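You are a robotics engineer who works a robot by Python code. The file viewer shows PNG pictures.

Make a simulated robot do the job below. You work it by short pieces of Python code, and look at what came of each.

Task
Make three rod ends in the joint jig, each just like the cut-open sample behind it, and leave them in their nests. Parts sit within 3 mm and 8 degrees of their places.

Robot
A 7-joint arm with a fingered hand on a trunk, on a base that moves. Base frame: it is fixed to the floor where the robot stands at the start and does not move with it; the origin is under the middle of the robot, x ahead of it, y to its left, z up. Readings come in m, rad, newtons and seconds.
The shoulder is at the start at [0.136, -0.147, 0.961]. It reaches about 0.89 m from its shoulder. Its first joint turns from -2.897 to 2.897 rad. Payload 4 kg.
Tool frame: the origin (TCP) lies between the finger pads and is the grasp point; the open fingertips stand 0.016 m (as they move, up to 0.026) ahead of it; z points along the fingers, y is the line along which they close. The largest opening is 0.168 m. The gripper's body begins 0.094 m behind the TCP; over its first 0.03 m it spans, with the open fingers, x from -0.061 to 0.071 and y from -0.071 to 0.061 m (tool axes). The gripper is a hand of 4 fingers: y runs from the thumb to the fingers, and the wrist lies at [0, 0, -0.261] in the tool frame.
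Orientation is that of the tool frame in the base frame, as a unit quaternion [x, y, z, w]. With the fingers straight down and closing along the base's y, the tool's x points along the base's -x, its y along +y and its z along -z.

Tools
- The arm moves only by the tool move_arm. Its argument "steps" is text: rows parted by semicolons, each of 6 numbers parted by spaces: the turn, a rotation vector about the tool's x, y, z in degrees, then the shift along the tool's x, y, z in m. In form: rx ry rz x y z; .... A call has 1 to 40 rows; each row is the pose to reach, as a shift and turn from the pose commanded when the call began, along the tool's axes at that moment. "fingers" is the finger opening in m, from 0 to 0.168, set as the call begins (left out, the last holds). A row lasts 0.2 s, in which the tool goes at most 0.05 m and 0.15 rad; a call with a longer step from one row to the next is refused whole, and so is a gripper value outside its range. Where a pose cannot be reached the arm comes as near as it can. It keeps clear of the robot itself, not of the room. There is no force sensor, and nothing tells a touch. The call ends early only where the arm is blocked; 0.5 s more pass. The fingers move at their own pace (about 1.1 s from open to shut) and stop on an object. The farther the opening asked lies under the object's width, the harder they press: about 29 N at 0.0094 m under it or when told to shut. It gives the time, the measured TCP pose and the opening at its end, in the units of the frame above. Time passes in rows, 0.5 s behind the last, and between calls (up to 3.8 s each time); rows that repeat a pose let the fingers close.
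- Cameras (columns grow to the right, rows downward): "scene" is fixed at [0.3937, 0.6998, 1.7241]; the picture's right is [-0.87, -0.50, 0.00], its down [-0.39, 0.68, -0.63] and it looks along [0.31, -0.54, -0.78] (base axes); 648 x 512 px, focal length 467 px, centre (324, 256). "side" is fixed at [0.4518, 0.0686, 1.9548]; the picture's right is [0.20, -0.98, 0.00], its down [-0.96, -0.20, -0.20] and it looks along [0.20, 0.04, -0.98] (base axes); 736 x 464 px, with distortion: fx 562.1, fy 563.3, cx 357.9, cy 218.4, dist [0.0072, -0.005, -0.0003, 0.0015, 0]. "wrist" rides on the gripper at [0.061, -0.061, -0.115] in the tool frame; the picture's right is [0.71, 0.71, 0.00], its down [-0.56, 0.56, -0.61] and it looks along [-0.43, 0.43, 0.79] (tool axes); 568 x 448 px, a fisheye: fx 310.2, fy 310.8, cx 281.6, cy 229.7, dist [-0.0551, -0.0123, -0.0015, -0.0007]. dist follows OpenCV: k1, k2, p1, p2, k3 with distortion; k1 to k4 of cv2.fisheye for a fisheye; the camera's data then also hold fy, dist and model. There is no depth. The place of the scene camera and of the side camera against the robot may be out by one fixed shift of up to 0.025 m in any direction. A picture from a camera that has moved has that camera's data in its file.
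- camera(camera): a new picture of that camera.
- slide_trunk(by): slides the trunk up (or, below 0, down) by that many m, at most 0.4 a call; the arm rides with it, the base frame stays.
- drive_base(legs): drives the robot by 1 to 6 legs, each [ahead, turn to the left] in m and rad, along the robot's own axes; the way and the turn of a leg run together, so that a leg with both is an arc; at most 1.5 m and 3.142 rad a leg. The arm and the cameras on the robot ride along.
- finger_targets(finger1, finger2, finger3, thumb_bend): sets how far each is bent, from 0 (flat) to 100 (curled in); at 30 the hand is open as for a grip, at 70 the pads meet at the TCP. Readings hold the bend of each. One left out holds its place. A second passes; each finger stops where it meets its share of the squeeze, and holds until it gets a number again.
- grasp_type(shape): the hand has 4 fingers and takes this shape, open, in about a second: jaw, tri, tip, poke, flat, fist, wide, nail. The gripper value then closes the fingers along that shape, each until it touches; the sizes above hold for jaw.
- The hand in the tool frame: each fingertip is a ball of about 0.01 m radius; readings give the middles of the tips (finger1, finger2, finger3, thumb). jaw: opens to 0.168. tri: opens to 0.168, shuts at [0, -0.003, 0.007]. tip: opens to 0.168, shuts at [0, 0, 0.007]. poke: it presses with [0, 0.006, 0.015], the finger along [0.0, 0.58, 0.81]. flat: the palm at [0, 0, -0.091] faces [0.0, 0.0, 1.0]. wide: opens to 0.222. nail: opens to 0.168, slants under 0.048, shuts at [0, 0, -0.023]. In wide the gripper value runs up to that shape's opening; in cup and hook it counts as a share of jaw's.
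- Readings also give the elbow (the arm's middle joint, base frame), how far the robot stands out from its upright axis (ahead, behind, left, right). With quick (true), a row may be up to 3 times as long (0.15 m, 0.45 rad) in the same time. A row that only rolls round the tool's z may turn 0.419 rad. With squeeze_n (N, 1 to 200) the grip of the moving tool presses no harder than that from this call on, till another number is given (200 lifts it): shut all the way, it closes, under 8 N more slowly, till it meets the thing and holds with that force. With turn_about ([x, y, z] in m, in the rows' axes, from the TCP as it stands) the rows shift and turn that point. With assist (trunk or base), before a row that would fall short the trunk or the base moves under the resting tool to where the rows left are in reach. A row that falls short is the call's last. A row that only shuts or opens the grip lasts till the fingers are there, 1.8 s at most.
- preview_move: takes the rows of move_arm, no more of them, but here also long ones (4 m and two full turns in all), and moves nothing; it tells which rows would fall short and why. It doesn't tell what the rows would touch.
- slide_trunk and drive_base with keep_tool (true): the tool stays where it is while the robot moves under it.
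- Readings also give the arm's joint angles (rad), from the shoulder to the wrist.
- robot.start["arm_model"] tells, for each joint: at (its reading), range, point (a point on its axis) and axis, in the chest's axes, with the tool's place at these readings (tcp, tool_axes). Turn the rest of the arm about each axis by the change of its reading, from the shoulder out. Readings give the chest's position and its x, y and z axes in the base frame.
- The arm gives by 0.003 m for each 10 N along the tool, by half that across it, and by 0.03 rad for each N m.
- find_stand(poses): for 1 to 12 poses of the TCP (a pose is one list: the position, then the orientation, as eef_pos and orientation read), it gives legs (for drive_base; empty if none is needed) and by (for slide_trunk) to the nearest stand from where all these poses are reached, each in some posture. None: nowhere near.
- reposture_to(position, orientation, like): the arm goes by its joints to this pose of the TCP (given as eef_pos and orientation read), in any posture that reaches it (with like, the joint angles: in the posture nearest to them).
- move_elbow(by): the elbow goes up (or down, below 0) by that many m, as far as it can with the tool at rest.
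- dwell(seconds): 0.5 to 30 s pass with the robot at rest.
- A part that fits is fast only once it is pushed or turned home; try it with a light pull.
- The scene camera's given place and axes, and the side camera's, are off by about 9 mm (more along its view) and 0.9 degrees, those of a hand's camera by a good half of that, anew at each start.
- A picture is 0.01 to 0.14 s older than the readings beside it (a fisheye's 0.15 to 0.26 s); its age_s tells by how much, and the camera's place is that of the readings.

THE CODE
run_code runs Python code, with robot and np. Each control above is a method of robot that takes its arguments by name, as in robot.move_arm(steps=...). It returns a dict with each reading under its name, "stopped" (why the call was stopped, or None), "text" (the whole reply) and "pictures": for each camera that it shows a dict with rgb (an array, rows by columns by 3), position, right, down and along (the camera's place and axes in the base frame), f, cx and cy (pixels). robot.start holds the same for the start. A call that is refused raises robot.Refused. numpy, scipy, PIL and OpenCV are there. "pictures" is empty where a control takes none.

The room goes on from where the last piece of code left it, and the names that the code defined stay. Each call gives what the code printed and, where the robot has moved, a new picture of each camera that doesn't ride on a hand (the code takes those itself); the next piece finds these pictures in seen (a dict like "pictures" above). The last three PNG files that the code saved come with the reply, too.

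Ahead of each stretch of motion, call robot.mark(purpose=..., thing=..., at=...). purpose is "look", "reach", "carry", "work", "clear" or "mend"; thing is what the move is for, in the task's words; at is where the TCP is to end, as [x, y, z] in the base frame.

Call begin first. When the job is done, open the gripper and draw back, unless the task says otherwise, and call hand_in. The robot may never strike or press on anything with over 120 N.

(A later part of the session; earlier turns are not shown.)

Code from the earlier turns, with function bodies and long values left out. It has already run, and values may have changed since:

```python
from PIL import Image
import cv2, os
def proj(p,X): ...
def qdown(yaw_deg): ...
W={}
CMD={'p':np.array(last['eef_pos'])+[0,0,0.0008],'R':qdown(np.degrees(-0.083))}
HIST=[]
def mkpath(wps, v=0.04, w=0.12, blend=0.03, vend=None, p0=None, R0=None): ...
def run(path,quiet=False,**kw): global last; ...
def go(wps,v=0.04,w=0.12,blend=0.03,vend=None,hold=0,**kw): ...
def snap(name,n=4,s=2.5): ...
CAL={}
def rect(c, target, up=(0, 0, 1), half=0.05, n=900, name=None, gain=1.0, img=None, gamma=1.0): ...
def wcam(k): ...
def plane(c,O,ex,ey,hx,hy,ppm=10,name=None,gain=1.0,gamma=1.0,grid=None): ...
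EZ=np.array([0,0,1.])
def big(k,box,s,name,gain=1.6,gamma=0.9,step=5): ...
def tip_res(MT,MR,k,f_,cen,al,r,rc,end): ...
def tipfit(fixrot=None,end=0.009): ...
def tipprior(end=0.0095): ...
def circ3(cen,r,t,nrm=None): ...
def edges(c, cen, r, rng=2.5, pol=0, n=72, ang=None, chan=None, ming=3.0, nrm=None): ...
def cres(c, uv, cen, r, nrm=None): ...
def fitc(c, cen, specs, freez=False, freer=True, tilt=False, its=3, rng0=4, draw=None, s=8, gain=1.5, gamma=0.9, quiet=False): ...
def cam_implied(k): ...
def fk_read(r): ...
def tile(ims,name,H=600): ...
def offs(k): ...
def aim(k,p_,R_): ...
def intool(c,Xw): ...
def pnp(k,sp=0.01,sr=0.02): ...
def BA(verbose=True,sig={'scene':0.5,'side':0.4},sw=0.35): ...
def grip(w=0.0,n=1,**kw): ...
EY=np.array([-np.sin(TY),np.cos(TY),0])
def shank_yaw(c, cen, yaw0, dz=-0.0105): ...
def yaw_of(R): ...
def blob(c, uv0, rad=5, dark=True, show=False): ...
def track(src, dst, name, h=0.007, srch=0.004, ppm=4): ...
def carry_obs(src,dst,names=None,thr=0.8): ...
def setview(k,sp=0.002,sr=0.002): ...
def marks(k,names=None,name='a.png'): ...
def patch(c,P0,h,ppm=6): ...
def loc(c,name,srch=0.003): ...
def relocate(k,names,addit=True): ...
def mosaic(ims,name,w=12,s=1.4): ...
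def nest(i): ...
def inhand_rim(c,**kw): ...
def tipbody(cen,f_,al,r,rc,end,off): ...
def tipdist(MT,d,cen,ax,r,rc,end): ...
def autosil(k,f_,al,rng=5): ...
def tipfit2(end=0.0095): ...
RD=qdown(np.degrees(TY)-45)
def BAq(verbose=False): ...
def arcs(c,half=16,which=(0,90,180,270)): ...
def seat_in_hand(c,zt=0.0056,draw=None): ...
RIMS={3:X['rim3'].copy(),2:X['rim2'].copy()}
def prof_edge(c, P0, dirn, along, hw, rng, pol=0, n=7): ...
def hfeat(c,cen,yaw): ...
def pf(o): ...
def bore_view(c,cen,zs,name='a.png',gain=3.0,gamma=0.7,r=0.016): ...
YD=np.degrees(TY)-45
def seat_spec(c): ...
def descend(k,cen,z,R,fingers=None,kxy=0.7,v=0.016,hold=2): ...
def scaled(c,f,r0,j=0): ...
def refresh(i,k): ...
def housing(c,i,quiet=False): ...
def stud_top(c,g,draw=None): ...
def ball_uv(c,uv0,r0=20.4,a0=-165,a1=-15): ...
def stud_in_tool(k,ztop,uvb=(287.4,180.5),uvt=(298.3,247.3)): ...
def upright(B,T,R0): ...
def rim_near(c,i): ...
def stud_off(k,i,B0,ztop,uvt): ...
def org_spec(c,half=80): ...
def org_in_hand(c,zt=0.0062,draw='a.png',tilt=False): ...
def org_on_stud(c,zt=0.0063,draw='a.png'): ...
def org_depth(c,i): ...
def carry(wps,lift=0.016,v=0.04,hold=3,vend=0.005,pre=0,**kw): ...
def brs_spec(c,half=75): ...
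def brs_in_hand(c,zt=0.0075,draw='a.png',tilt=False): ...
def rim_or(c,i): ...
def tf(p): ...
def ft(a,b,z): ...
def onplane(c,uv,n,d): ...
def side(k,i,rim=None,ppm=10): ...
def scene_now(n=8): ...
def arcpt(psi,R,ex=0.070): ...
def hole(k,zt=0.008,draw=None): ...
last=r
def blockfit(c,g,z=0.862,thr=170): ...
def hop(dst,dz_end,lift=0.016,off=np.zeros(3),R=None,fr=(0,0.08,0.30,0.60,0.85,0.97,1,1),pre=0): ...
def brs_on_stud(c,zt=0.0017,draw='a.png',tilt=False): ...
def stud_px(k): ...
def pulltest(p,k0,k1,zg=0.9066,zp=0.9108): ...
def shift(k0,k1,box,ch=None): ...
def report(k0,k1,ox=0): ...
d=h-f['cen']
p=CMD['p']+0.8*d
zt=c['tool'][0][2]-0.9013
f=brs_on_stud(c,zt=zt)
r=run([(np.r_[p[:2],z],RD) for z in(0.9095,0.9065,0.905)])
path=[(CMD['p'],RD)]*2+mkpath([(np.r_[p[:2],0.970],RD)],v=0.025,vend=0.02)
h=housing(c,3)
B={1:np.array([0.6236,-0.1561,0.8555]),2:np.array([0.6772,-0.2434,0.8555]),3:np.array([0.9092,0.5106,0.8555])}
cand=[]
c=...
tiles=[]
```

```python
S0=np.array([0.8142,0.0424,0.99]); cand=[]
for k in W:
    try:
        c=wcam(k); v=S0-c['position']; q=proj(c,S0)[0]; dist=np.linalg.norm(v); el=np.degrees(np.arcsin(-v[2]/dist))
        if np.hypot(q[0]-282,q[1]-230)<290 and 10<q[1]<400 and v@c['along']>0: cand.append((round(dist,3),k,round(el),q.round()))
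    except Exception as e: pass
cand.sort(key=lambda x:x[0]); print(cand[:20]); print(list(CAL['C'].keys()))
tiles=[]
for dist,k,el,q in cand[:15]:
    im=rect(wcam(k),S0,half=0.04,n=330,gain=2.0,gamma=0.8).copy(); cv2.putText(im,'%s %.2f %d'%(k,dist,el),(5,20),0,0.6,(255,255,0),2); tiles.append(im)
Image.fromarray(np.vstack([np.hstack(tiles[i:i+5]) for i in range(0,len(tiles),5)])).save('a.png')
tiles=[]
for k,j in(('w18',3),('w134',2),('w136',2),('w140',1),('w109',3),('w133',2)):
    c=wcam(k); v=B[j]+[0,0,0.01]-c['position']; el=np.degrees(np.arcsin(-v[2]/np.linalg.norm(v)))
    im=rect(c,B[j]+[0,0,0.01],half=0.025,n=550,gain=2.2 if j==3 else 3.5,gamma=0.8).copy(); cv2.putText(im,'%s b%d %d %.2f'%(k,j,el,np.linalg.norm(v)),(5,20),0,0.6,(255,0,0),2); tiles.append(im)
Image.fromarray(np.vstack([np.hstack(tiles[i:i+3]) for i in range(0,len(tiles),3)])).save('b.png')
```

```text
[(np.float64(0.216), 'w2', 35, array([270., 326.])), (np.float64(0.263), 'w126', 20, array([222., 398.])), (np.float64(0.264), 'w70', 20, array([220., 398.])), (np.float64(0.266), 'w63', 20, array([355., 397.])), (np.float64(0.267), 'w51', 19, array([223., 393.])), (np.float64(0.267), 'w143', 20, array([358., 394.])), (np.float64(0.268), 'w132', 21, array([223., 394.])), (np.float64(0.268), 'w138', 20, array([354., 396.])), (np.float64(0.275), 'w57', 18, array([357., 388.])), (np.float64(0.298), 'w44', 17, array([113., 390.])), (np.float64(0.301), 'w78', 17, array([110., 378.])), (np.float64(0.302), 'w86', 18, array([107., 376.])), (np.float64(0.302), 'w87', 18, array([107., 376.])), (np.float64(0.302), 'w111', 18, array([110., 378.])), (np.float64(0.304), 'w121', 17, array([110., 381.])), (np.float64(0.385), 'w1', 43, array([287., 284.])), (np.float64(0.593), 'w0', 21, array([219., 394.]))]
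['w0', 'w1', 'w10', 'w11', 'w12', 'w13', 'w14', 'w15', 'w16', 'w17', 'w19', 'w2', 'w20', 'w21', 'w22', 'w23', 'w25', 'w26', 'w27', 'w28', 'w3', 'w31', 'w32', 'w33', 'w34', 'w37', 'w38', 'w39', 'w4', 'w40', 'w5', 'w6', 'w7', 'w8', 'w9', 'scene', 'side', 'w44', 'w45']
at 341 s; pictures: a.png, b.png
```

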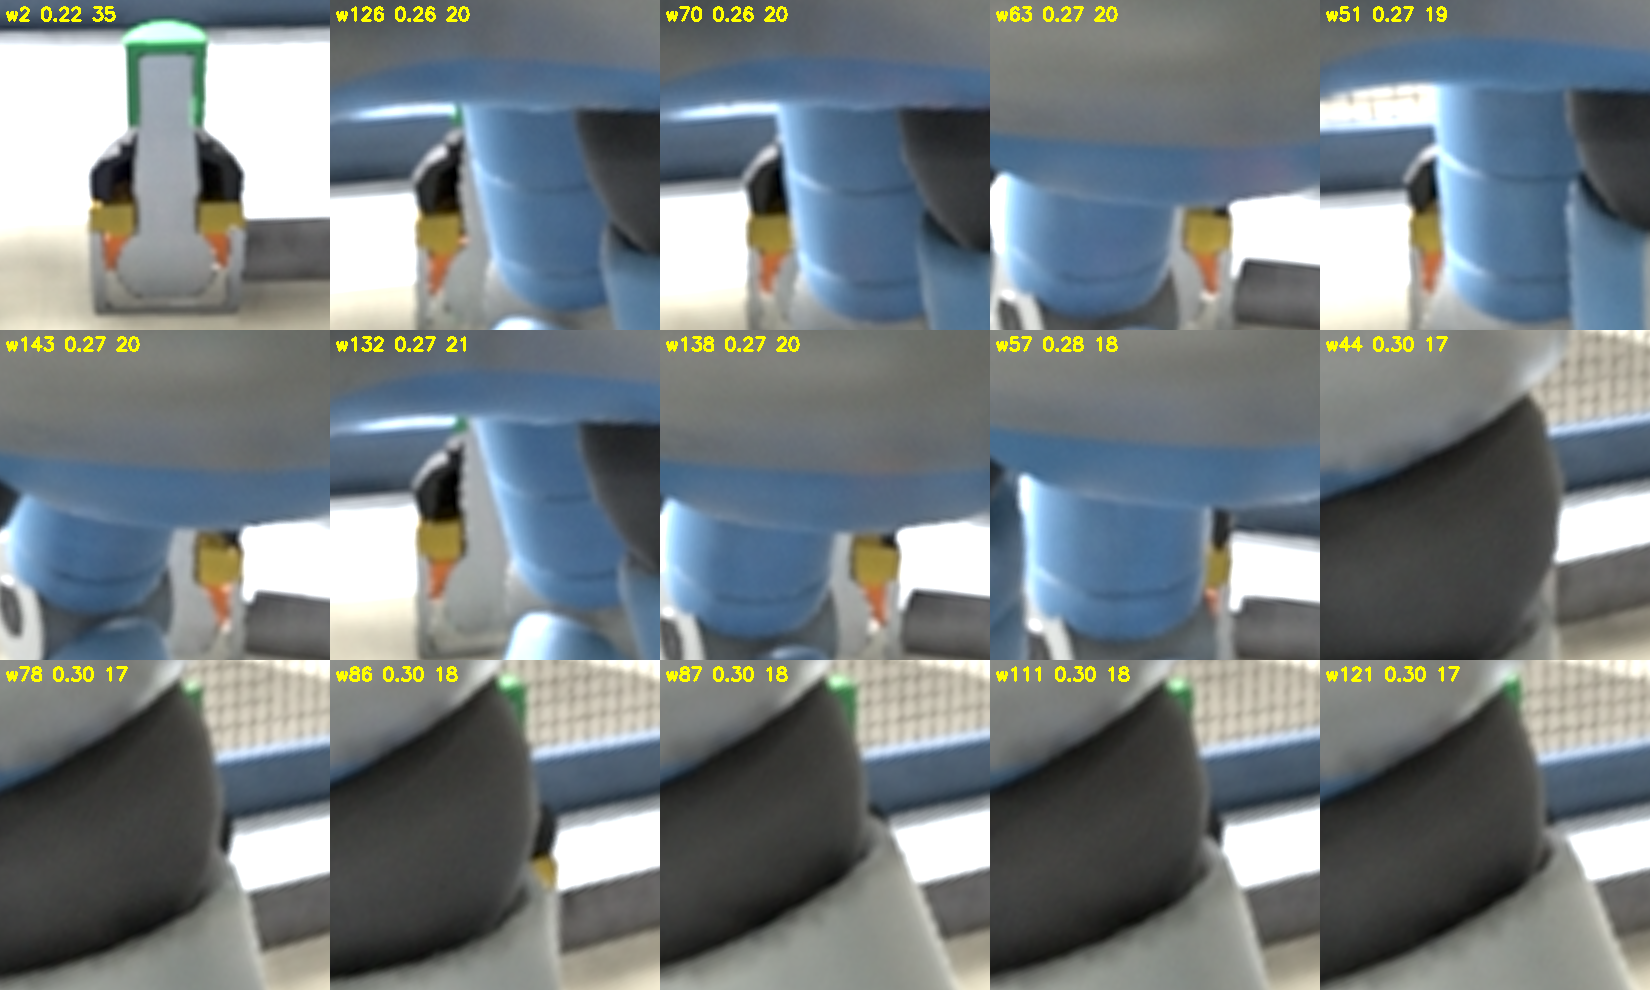

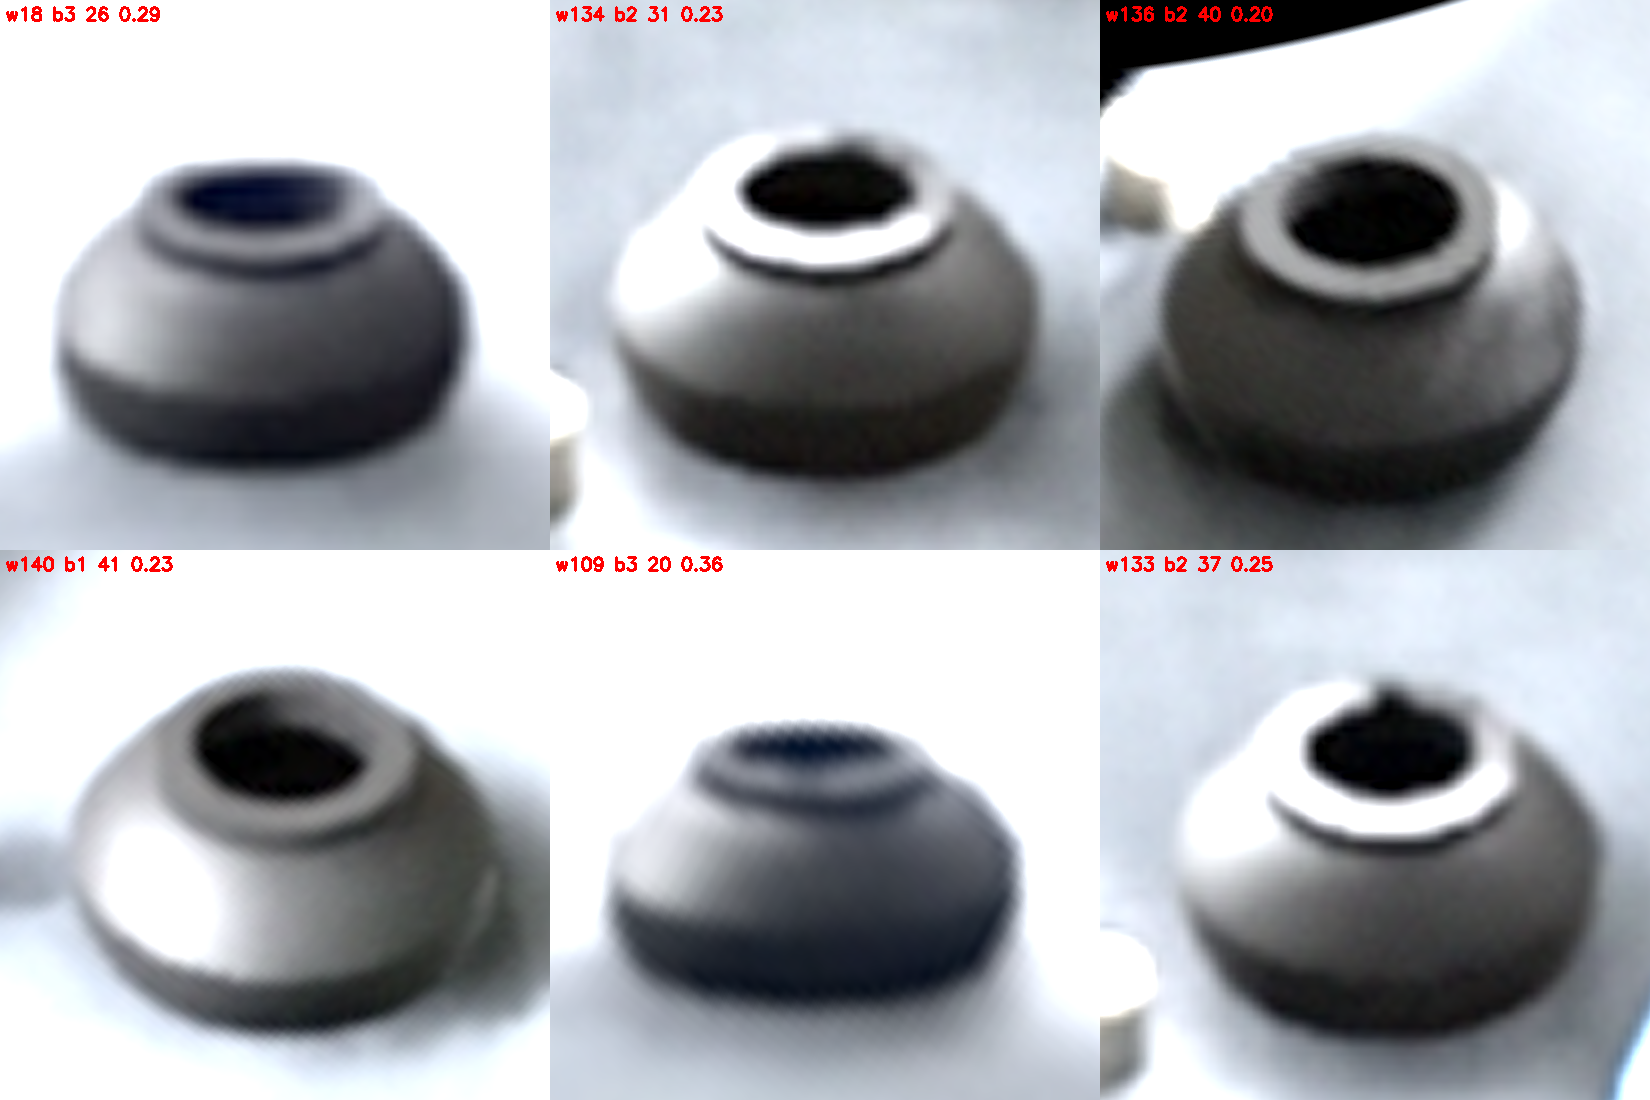

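```python
Image.fromarray(plane(wcam('w2'),np.array([0.8142,0.0424,0.990]),-EY,EZ,0.026,0.036,ppm=20,gain=2.6,gamma=0.7,grid=0.005)).save('a.png')
def rect_pts(c,target,P_,half,n):
    t=np.array(target)-c['position']; D=np.linalg.norm(t); t/=D; rr=np.cross(t,(0,0,1)); rr/=np.linalg.norm(rr); dd=np.cross(t,rr)
    v=P_-c['position']; s=D/(v@t); return np.c_[(v@rr)*s,(v@dd)*s]/half*n/2+n/2
def boot_top(c,g,draw=None,quiet=False,freer=True):
    f=fitc(c,g,[dict(r=0.0080,pol=1,ming=1)],rng0=4,its=4,draw=draw,s=10,gain=3,quiet=quiet,freer=freer); return f
tiles=[]; tt=np.linspace(0,2*np.pi,90)
for k,j in(('w18',3),('w134',2),('w136',2),('w140',1),('w143',1),('w133',2)):
    c=wcam(k); f=boot_top(c,B[j]+[0,0,0.020]); ax=f['cen']-[0,0,0.020]; tg=ax+[0,0,0.01]
    im=rect(c,tg,half=0.025,n=550,gain=2.2 if j==3 else 3.2,gamma=0.8).copy()
    for (r_,z_),colr in zip(((11,20),(11,18),(19.3,9),(18,0)),((255,0,0),(255,255,0),(0,255,0),(255,0,255))):
        for q in rect_pts(c,tg,circ3(ax+[0,0,z_/1000],r_/1000,tt),0.025,550): cv2.circle(im,(int(q[0]),int(q[1])),1,colr,-1)
    tiles.append(im)
Image.fromarray(np.vstack([np.hstack(tiles[i:i+3]) for i in range(0,len(tiles),3)])).save('b.png')
```

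```text
centre [0.9057 0.512  0.8755] r mm [8.28] tilt deg [-0. -0.] n 64 inl 49 med 0.14
centre [ 0.6753 -0.2445  0.8755] r mm [7.74] tilt deg [-0.  0.] n 70 inl 69 med 0.10
centre [ 0.6781 -0.2463  0.8755] r mm [7.8] tilt deg [-0.  0.] n 72 inl 72 med 0.05
centre [ 0.6232 -0.1574  0.8755] r mm [9.49] tilt deg [0. 0.] n 54 inl 42 med 0.15
centre [ 0.6245 -0.1569  0.8755] r mm [7.9] tilt deg [-0.  0.] n 58 inl 55 med 0.07
centre [ 0.6757 -0.2458  0.8755] r mm [7.61] tilt deg [ 0. -0.] n 68 inl 68 med 0.10
at 341 s; pictures: a.png, b.png
```

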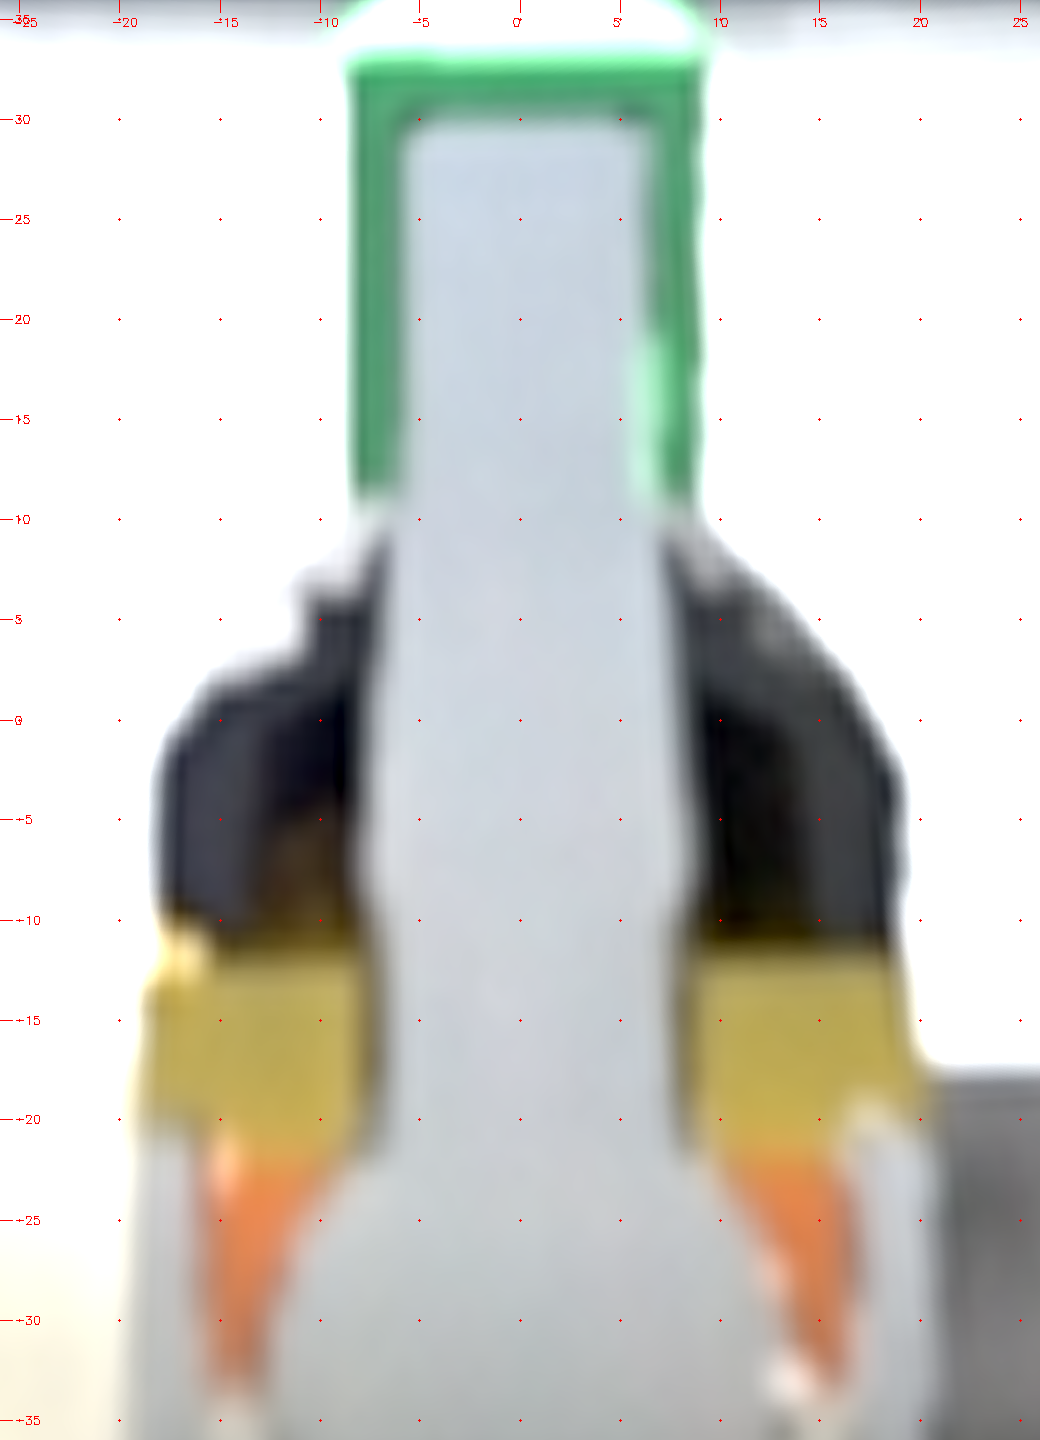

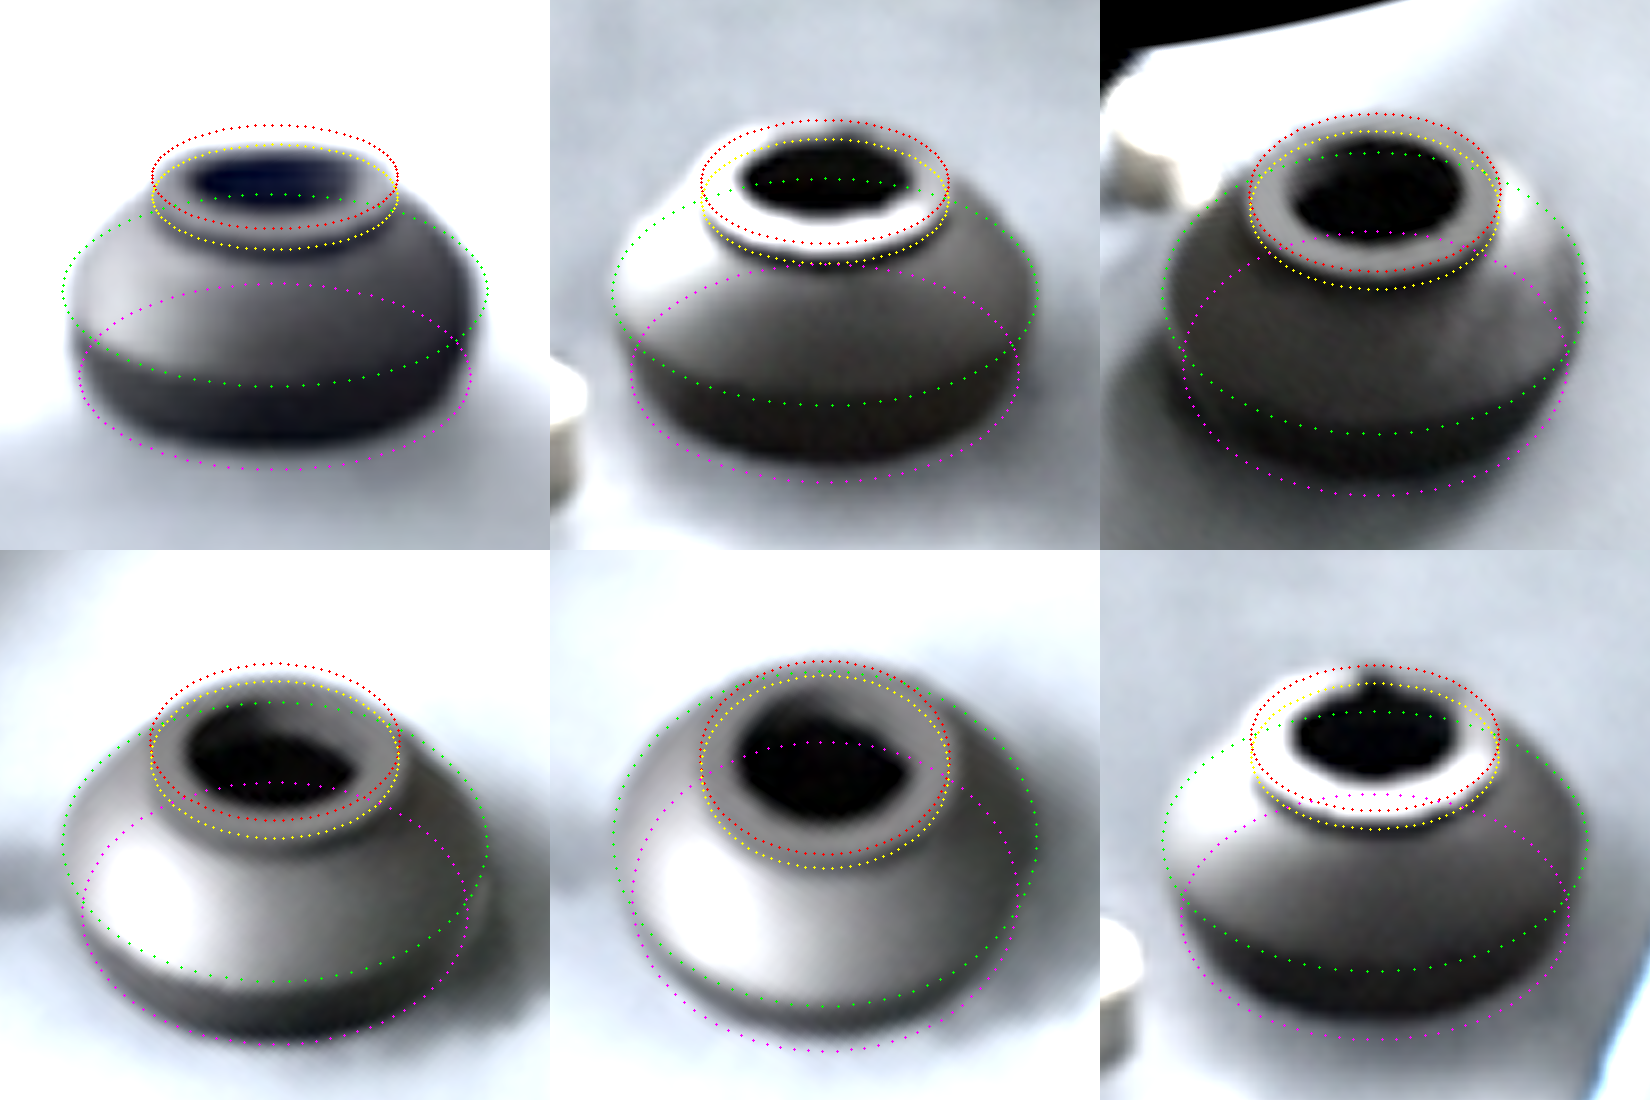

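```python
for k in('w83','w84','w85','w99','w100','w101','w107','w108','w123','w124','w134','w135'):
    try: hole(k); print('   z',W[k]['r']['eef_pos'][2],'cmd',W[k]['cmd'][0][2].round(4),W[k]['r']['fingertips'],W[k]['r']['bend'])
    except Exception as e: print(k,e)
for p_,R_,r in HIST:
    if 180<r['t']<250 and r['shape']=='jaw' and 0.30<p_[1]<0.36: print(r['t'],p_.round(4),r['eef_pos'][2],r['grip_width'],np.array(r['fingertips'])[[0,1,2,3],[0,1,0,1]],np.array(r['fingertips'])[:,2])
```

```text
w83 t 193.6 px [285.32 228.9 ] in tool [-2.03  0.04  8.  ] r [18.87 20.24  8.19] grip 0.054
   z 0.8729 cmd 0.8724 [[0.037, -0.0004, 0.0066], [0.0004, 0.0372, 0.0071], [-0.0367, 0.0, 0.0073], [-0.0003, -0.0367, 0.0072]] [57.0, 57.0, 57.0, 57.0]
w84 t 194.9 px [288.64 226.81] in tool [0.04 0.27 8.  ] r [18.5  20.19  8.23] grip 0.0372
   z 0.8739 cmd 0.8718 [[0.0272, 0.0006, 0.0058], [-0.0002, 0.0277, 0.0057], [-0.027, -0.0004, 0.0061], [0.0001, -0.0265, 0.0058]] [62.0, 62.0, 62.0, 61.0]
w85 t 196.5 px [289.1  227.49] in tool [-0.09  0.73  8.  ] r [18.52 19.89  8.31] grip 0.037
   z 0.8995 cmd 0.8998 [[0.0272, 0.0006, 0.0058], [-0.0002, 0.0277, 0.0057], [-0.0265, 0.0006, 0.006], [0.0001, -0.0265, 0.0058]] [62.0, 62.0, 62.0, 61.0]
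w99 t 236.5 px [287.25 225.66] in tool [ 0.04 -0.72  8.  ] r [19.08 20.05  8.26] grip 0.0527
   z 0.8732 cmd 0.8688 [[0.0369, 0.0005, 0.0055], [0.0002, 0.0355, 0.0057], [-0.0346, -0.0002, 0.0077], [-0.0004, -0.0345, 0.0054]] [58.0, 58.0, 58.0, 57.0]
w100 t 238.0 px [290.5  229.45] in tool [-0.44  2.09  8.  ] r [19.15 20.33  8.25] grip 0.037
   z 0.8731 cmd 0.8722 [[0.0263, -0.0004, 0.0059], [-0.0009, 0.0289, 0.0056], [-0.0284, -0.0001, 0.0061], [0.0003, -0.0257, 0.006]] [62.0, 61.0, 62.0, 62.0]
w101 t 239.0 px [290.93 228.76] in tool [0.01 1.93 8.  ] r [19.14 20.09  8.23] grip 0.0365
   z 0.8793 cmd 0.8792 [[0.0263, -0.0004, 0.0059], [-0.0009, 0.0289, 0.0056], [-0.0284, -0.0001, 0.0061], [-0.0003, -0.0255, 0.006]] [62.0, 61.0, 62.0, 62.0]
w107 t 258.4 px [285.98 226.34] in tool [-0.69 -0.86  8.  ] r [19.07 20.11  8.24] grip 0.0532
   z 0.8729 cmd 0.8724 [[0.0348, -0.0008, 0.0072], [-0.0006, 0.0356, 0.0074], [-0.0345, -0.0002, 0.007], [-0.0006, -0.0358, 0.0058]] [58.0, 58.0, 58.0, 57.0]
w108 t 261.5 px [284.84 227.42] in tool [-1.56 -0.78  8.  ] r [18.92 19.89  8.22] grip 0.0392
   z 0.8794 cmd 0.8792 [[0.025, 0.0002, 0.0067], [-0.0002, 0.0244, 0.0057], [-0.0277, -0.0001, 0.0051], [0.0, -0.0268, 0.0062]] [63.0, 63.0, 62.0, 61.0]
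w123 t 290.9 px [289.1  224.69] in tool [ 1.1  -0.51  8.  ] r [18.7  20.11  8.17] grip 0.0522
   z 0.8741 cmd 0.8728 [[0.0344, -0.0003, 0.0065], [0.0, 0.0353, 0.0073], [-0.0347, 0.0, 0.0074], [0.0001, -0.0362, 0.0069]] [58.0, 57.0, 58.0, 58.0]
w124 t 294.2 px [290.5 227.3] in tool [0.48 1.13 8.  ] r [20.13 19.76  8.1 ] grip 0.0362
   z 0.8797 cmd 0.8792 [[0.0267, 0.0005, 0.0051], [0.0003, 0.0273, 0.0055], [-0.0259, -0.0001, 0.0061], [0.0002, -0.0249, 0.0063]] [62.0, 62.0, 62.0, 62.0]
w134 t 318.7 px [289.75 226.28] in tool [0.65 0.42 8.  ] r [19.88 19.69  8.1 ] grip 0.0524
   z 0.8736 cmd 0.8726 [[0.0361, -0.0004, 0.0081], [-0.0008, 0.0358, 0.0069], [-0.0345, -0.0003, 0.0067], [0.0003, -0.0352, 0.0064]] [58.0, 57.0, 58.0, 57.0]
w135 t 322.5 px [289.17 226.34] in tool [0.42 0.24 8.  ] r [19.66 19.77  8.23] grip 0.0358
   z 0.8865 cmd 0.887 [[0.0265, -0.0004, 0.0059], [0.0004, 0.0264, 0.0061], [-0.0257, 0.0002, 0.0058], [-0.0004, -0.026, 0.0056]] [62.0, 62.0, 62.0, 61.0]
192.3 [0.8054 0.3415 0.9   ] 0.9011 0.0539 [ 0.037   0.0372 -0.0367 -0.0367] [0.0066 0.0071 0.0073 0.0072]
193.6 [0.8055 0.3419 0.8724] 0.8729 0.054 [ 0.037   0.0372 -0.0367 -0.0367] [0.0066 0.0071 0.0073 0.0072]
194.9 [0.807  0.3411 0.8718] 0.8739 0.0372 [ 0.0272  0.0277 -0.027  -0.0265] [0.0058 0.0057 0.0061 0.0058]
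196.5 [0.807  0.3411 0.8998] 0.8995 0.037 [ 0.0272  0.0277 -0.0265 -0.0265] [0.0058 0.0057 0.006  0.0058]
224.9 [0.7622 0.3059 0.9025] 0.9036 0.006 [ 0.013   0.0133 -0.0122 -0.0129] [0.0069 0.0072 0.0065 0.0067]
226.4 [0.7546 0.3346 0.93  ] 0.9304 0.006 [ 0.013   0.0133 -0.0122 -0.0129] [0.0069 0.0072 0.0065 0.0067]
233.5 [0.7571 0.3312 0.893 ] 0.8949 0.0506 [ 0.0348  0.0351 -0.0346 -0.0349] [0.0069 0.0071 0.0077 0.0068]
235.1 [0.7571 0.3312 0.8722] 0.8738 0.0507 [ 0.0348  0.0351 -0.0346 -0.0349] [0.0069 0.0071 0.0077 0.0068]
236.5 [0.7558 0.3308 0.8688] 0.8732 0.0527 [ 0.0369  0.0355 -0.0346 -0.0345] [0.0055 0.0057 0.0077 0.0054]
238.0 [0.7551 0.3307 0.8722] 0.8731 0.037 [ 0.0263  0.0289 -0.0284 -0.0257] [0.0059 0.0056 0.0061 0.006 ]
239.0 [0.7551 0.3307 0.8792] 0.8793 0.0365 [ 0.0263  0.0289 -0.0284 -0.0255] [0.0059 0.0056 0.0061 0.006 ]
244.1 [0.7556 0.3317 0.895 ] 0.8945 0.0156 [ 0.0189  0.022  -0.0201 -0.0163] [0.0069 0.0076 0.0066 0.0078]
at 341 s; pictures: none, as the robot has not moved
```

```python
bt=np.array([0.6240,-0.1565,0.8735])
robot.mark(purpose="reach",thing="boot",at=[bt[0],bt[1],0.879])
go([([0.645,-0.06,0.968],RD),(np.r_[bt[:2],0.925],RD),(np.r_[bt[:2],0.906],RD)],v=0.04,vend=0.005,hold=2,fingers=0.042,squeeze_n=4)
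snap('w144'); c=wcam('w144')
def boot_fit(c,g,draw='a.png',freer=True,tilt=False,rng0=4,quiet=False):
    y=np.degrees(yaw_of(c['tool'][1]))+45
    return fitc(c,g,[dict(r=0.0079,pol=1,ming=1,ang=[(y+80,y+280)]),dict(r=0.0113,pol=-1,ming=1,ang=[(y+130,y+230)])],rng0=rng0,its=4,draw=draw,s=10,gain=2.5,freer=freer,tilt=tilt,quiet=quiet)
f=boot_fit(c,bt); print(offs('w144')[0])
```

```text
t 343.3 stopped None cmd [ 0.624  -0.1565  0.906 ] err mm [-0.1  1.1 -0.1] rot mrad [ 0.  0. -0.] grip 0.0429 q [1.34, -0.963, 0.133, 2.236, 0.0, 0.775, -1.14] zc 1.0908
NOTE ["joints allow a turn about the tool's z of: [4.538, -1.92]"]
centre [ 0.624  -0.156   0.8735] r mm [ 8.01 11.56] tilt deg [ 0. -0.] n 60 inl 57 med 0.12
[ 0.0002  0.0006 -0.0005]
at 343 s; pictures: scene, side, w.png, a.png
```

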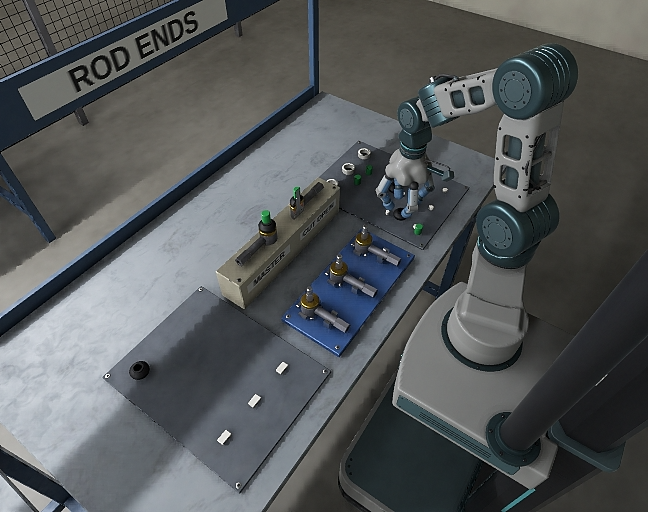

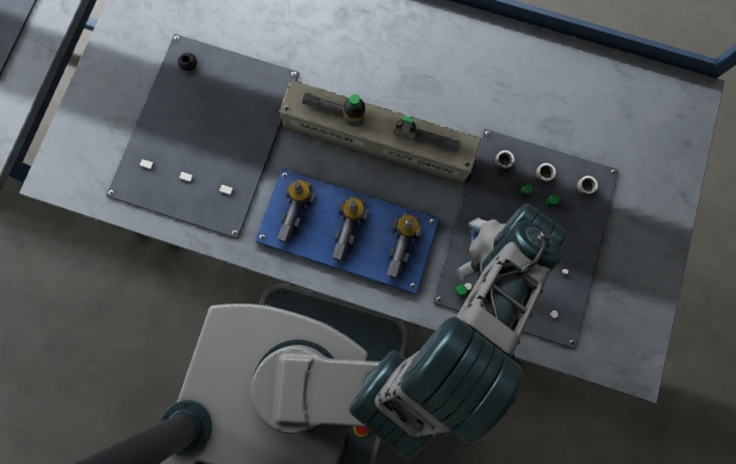

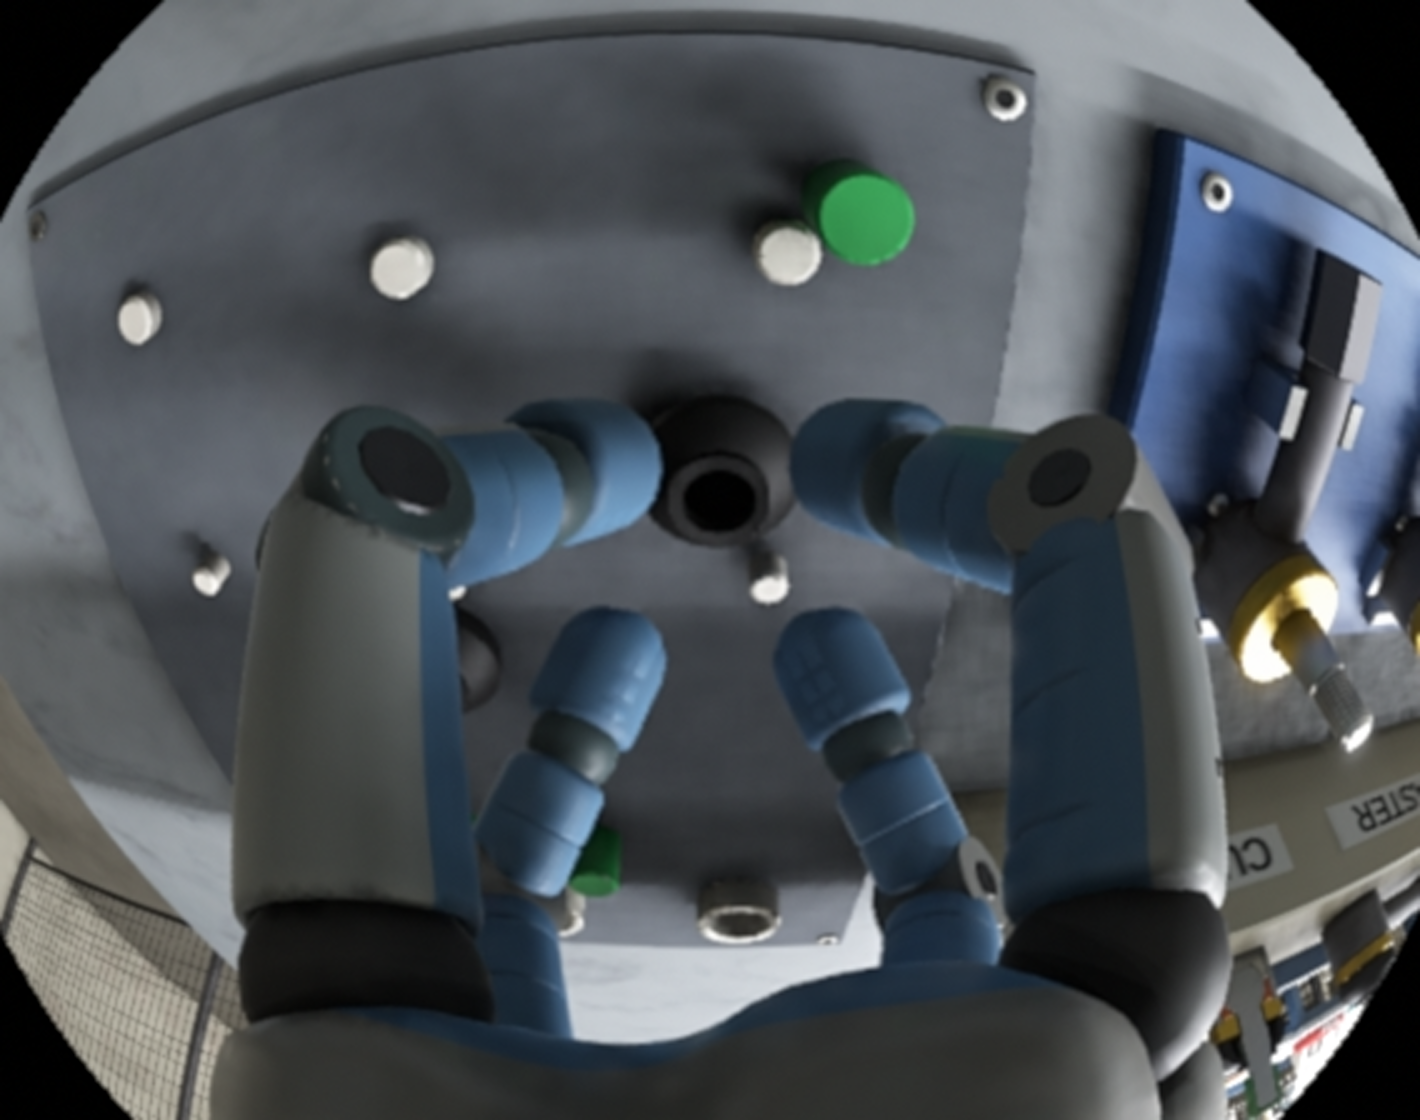

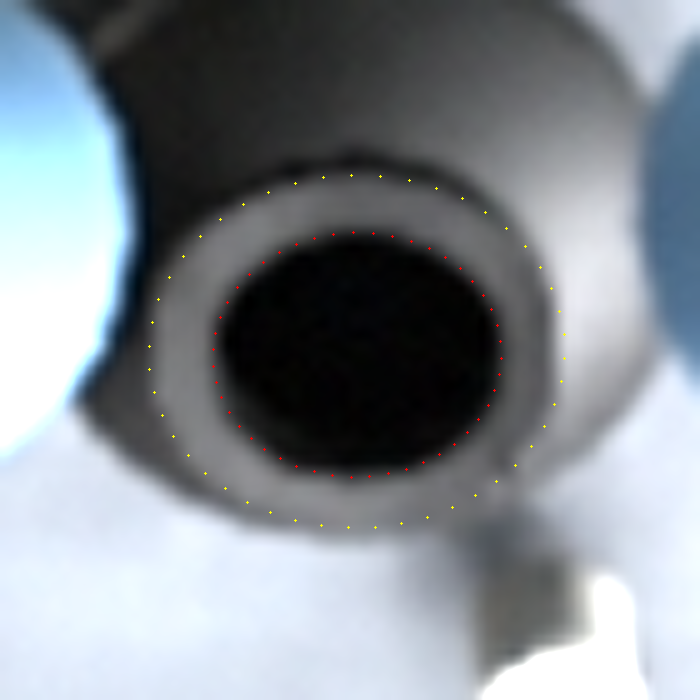

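```python
bt=f['cen'].copy()
rays=[]
for k in('w144','w143','w138','w139','w142'):
    c=wcam(k); d=bt-c['position']; a=np.degrees(np.arctan2(d[1],d[0]))
    f=fitc(c,bt,[dict(r=0.0080,pol=1,ming=1,ang=[(a+80,a+280)]),dict(r=0.0115,pol=-1,ming=1,ang=[(a+130,a+230)])],rng0=3,its=4,freer=False,quiet=True)
    v=f['cen']-c['position']; rays.append((c['position'],v/np.linalg.norm(v))); print(k,f['cen'])
def isect(rays):
    A=sum(np.eye(3)-np.outer(v,v) for _,v in rays); b=sum((np.eye(3)-np.outer(v,v))@o for o,v in rays); q=np.linalg.solve(A,b); print(q,[round(float(np.linalg.norm(np.cross(q-o,v))*1000),1) for o,v in rays]); return q
q=isect(rays)
Rb=qdown(YD+14)
descend('w144',bt,0.8795,Rb,fingers=0.038,hold=2)
snap('w145'); c=wcam('w145'); f=boot_fit(c,bt); print('in tool',(intool(c,f['cen'])*1000).round(2),offs('w145')[0]); print(last['fingertips'])
v=f['cen']-c['position']; isect(rays+[(c['position'],v/np.linalg.norm(v))])
```

```text
w144 [ 0.624  -0.156   0.8735]
w143 [ 0.625  -0.1584  0.8735]
w138 [ 0.6236 -0.1577  0.8735]
w139 [ 0.6237 -0.157   0.8735]
w142 [ 0.6242 -0.1583  0.8735]
[ 0.6235 -0.1563  0.8752] [0.5, 1.2, 0.4, 0.7, 0.2]
t 345.0 stopped None cmd [ 0.6239 -0.1564  0.8795] err mm [-1.  -0.2 -0.3] rot mrad [1. 2. 1.] grip 0.0378 q [1.356, -0.979, 0.213, 2.246, -0.002, 0.686, -1.379] zc 1.0908
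NOTE ["joints allow a turn about the tool's z of: [4.712, -1.571]"]
centre [ 0.6243 -0.1553  0.8735] r mm [ 8.13 11.79] tilt deg [ 0. -0.] n 61 inl 60 med 0.10
in tool [0.4  1.09 5.53] [ 0.0001 -0.     -0.0005]
[[0.0282, 0.0, 0.007], [0.0002, 0.0266, 0.0074], [-0.029, 0.0009, 0.0069], [0.0007, -0.0281, 0.0072]]
[ 0.6233 -0.156   0.8754] [0.4, 1.3, 0.3, 0.6, 0.2, 0.5]
at 345 s; pictures: scene, side, w.png, a.png
```

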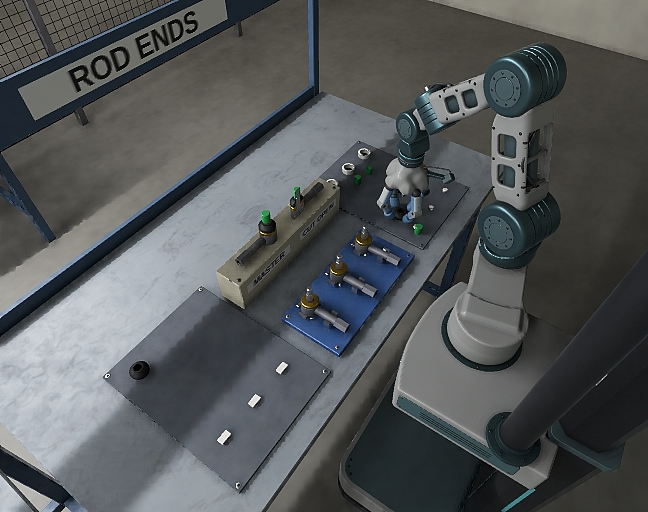

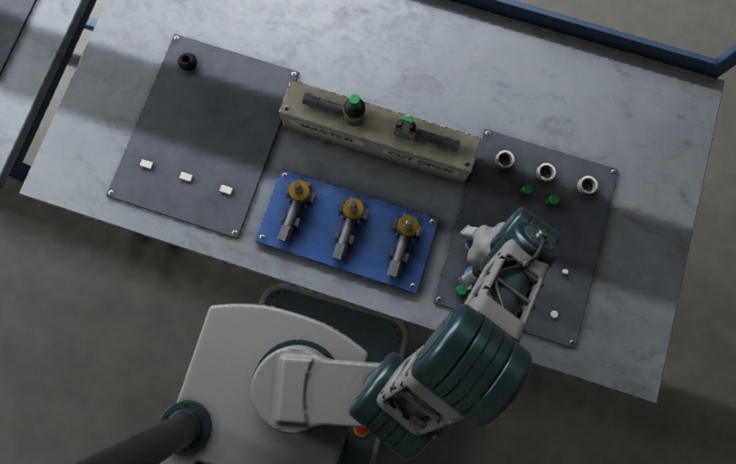

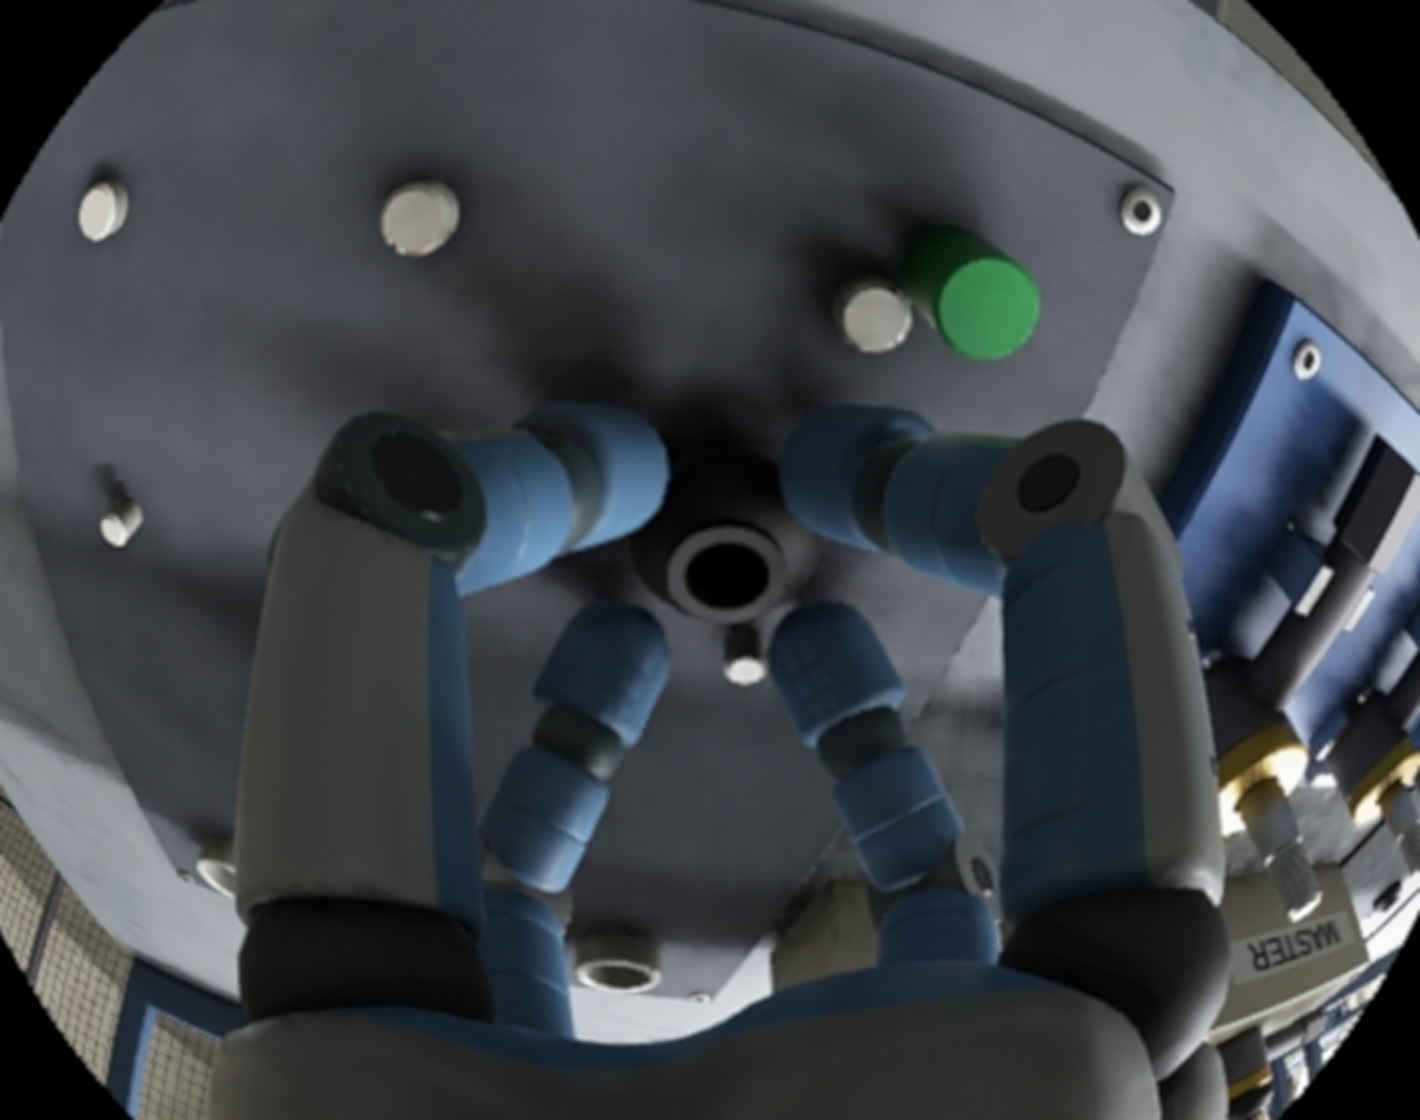

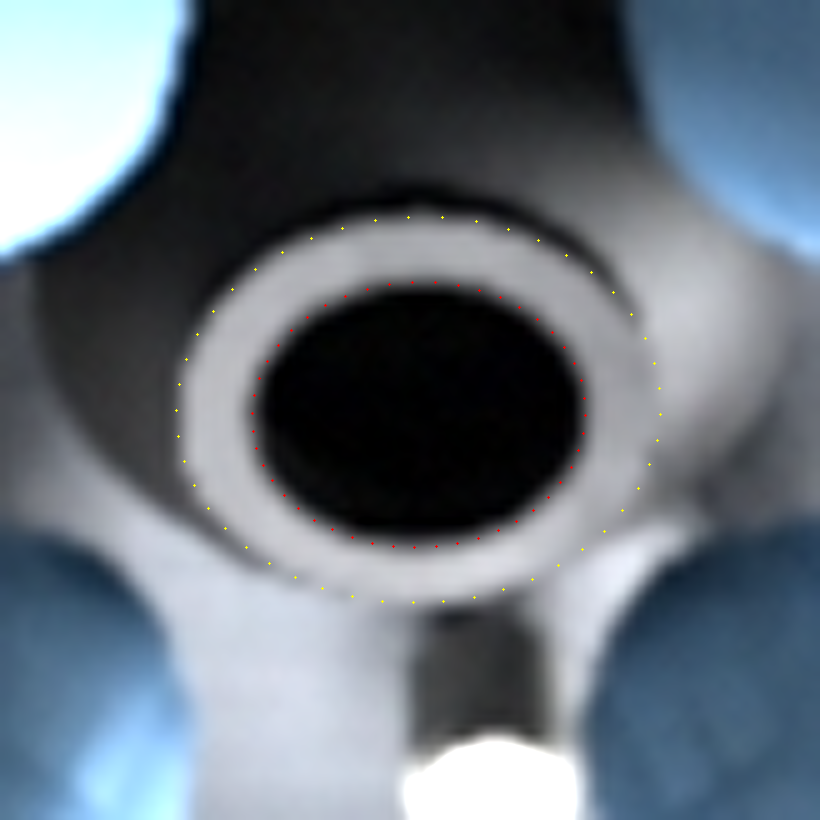

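```python
robot.mark(purpose="carry",thing="boot",at=[RIMS[3][0],RIMS[3][1],0.925])
def bootpx(k,zt=0.005,draw=None):
    c=wcam(k); g=c['tool'][0]+c['tool'][1].apply([0,0,zt]); y=np.degrees(yaw_of(c['tool'][1]))+45
    f=fitc(c,g,[dict(r=0.008,pol=1,ming=1)],rng0=8,its=5,draw=draw,s=10,gain=2.5,quiet=True); r=W[k]['r']; T=np.array(r['fingertips'])
    print(k,'t',r['t'],'z',round(c['tool'][0][2],4),'px',proj(c,f['cen'])[0].round(2),'in tool',(intool(c,f['cen'])*1000).round(2),'r',(f['r']*1000).round(2),'tips',T[[0,1,2,3],[0,1,0,1]]*1000,r['grip_width']); return f
r=grip(0,n=3,squeeze_n=4); snap('w146'); bootpx('w146')
p=CMD['p'].copy()
r=run([(p+[0,0,z],Rb) for z in(0.0015,0.003,0.0045,0.006,0.0075,0.0075)]); snap('w147'); bootpx('w147')
Image.fromarray(np.hstack([big(k,(230,160,350,290),5,None,gain=3,gamma=0.7,step=10) for k in('w145','w146','w147')])).save('a.png')
```

```text
t 346.4 stopped None cmd [ 0.6239 -0.1564  0.8795] err mm [-1.  -0.2  0.1] rot mrad [1. 2. 1.] grip 0.0273 q [1.356, -0.979, 0.211, 2.246, -0.002, 0.686, -1.379] zc 1.0908
NOTE ["joints allow a turn about the tool's z of: [4.712, -1.571]"]
tips [[0.0216, 0.0, 0.0064], [0.0, 0.023, 0.0066], [-0.0231, 0.0001, 0.0062], [0.0002, -0.0215, 0.0062]] [64.0, 64.0, 64.0, 64.0]
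w146 t 346.4 z 0.8794 px [287.98 231.52] in tool [-0.64  0.44  5.  ] r [8.05] tips [ 21.6  23.  -23.1 -21.5] 0.0273
t 348.1 stopped None cmd [ 0.6239 -0.1564  0.887 ] err mm [ 0.4 -1.2  0.5] rot mrad [1. 2. 1.] grip 0.0147 q [1.354, -0.979, 0.188, 2.239, -0.002, 0.714, -1.379] zc 1.0908
NOTE ["joints allow a turn about the tool's z of: [4.712, -1.571]"]
w147 t 348.1 z 0.887 px [284.85 229.64] in tool [-0.92 -1.45  5.  ] r [7.23] tips [ 15.6  18.3 -18.1 -16.6] 0.0147
at 348 s; pictures: scene, side, w.png, a.png
```

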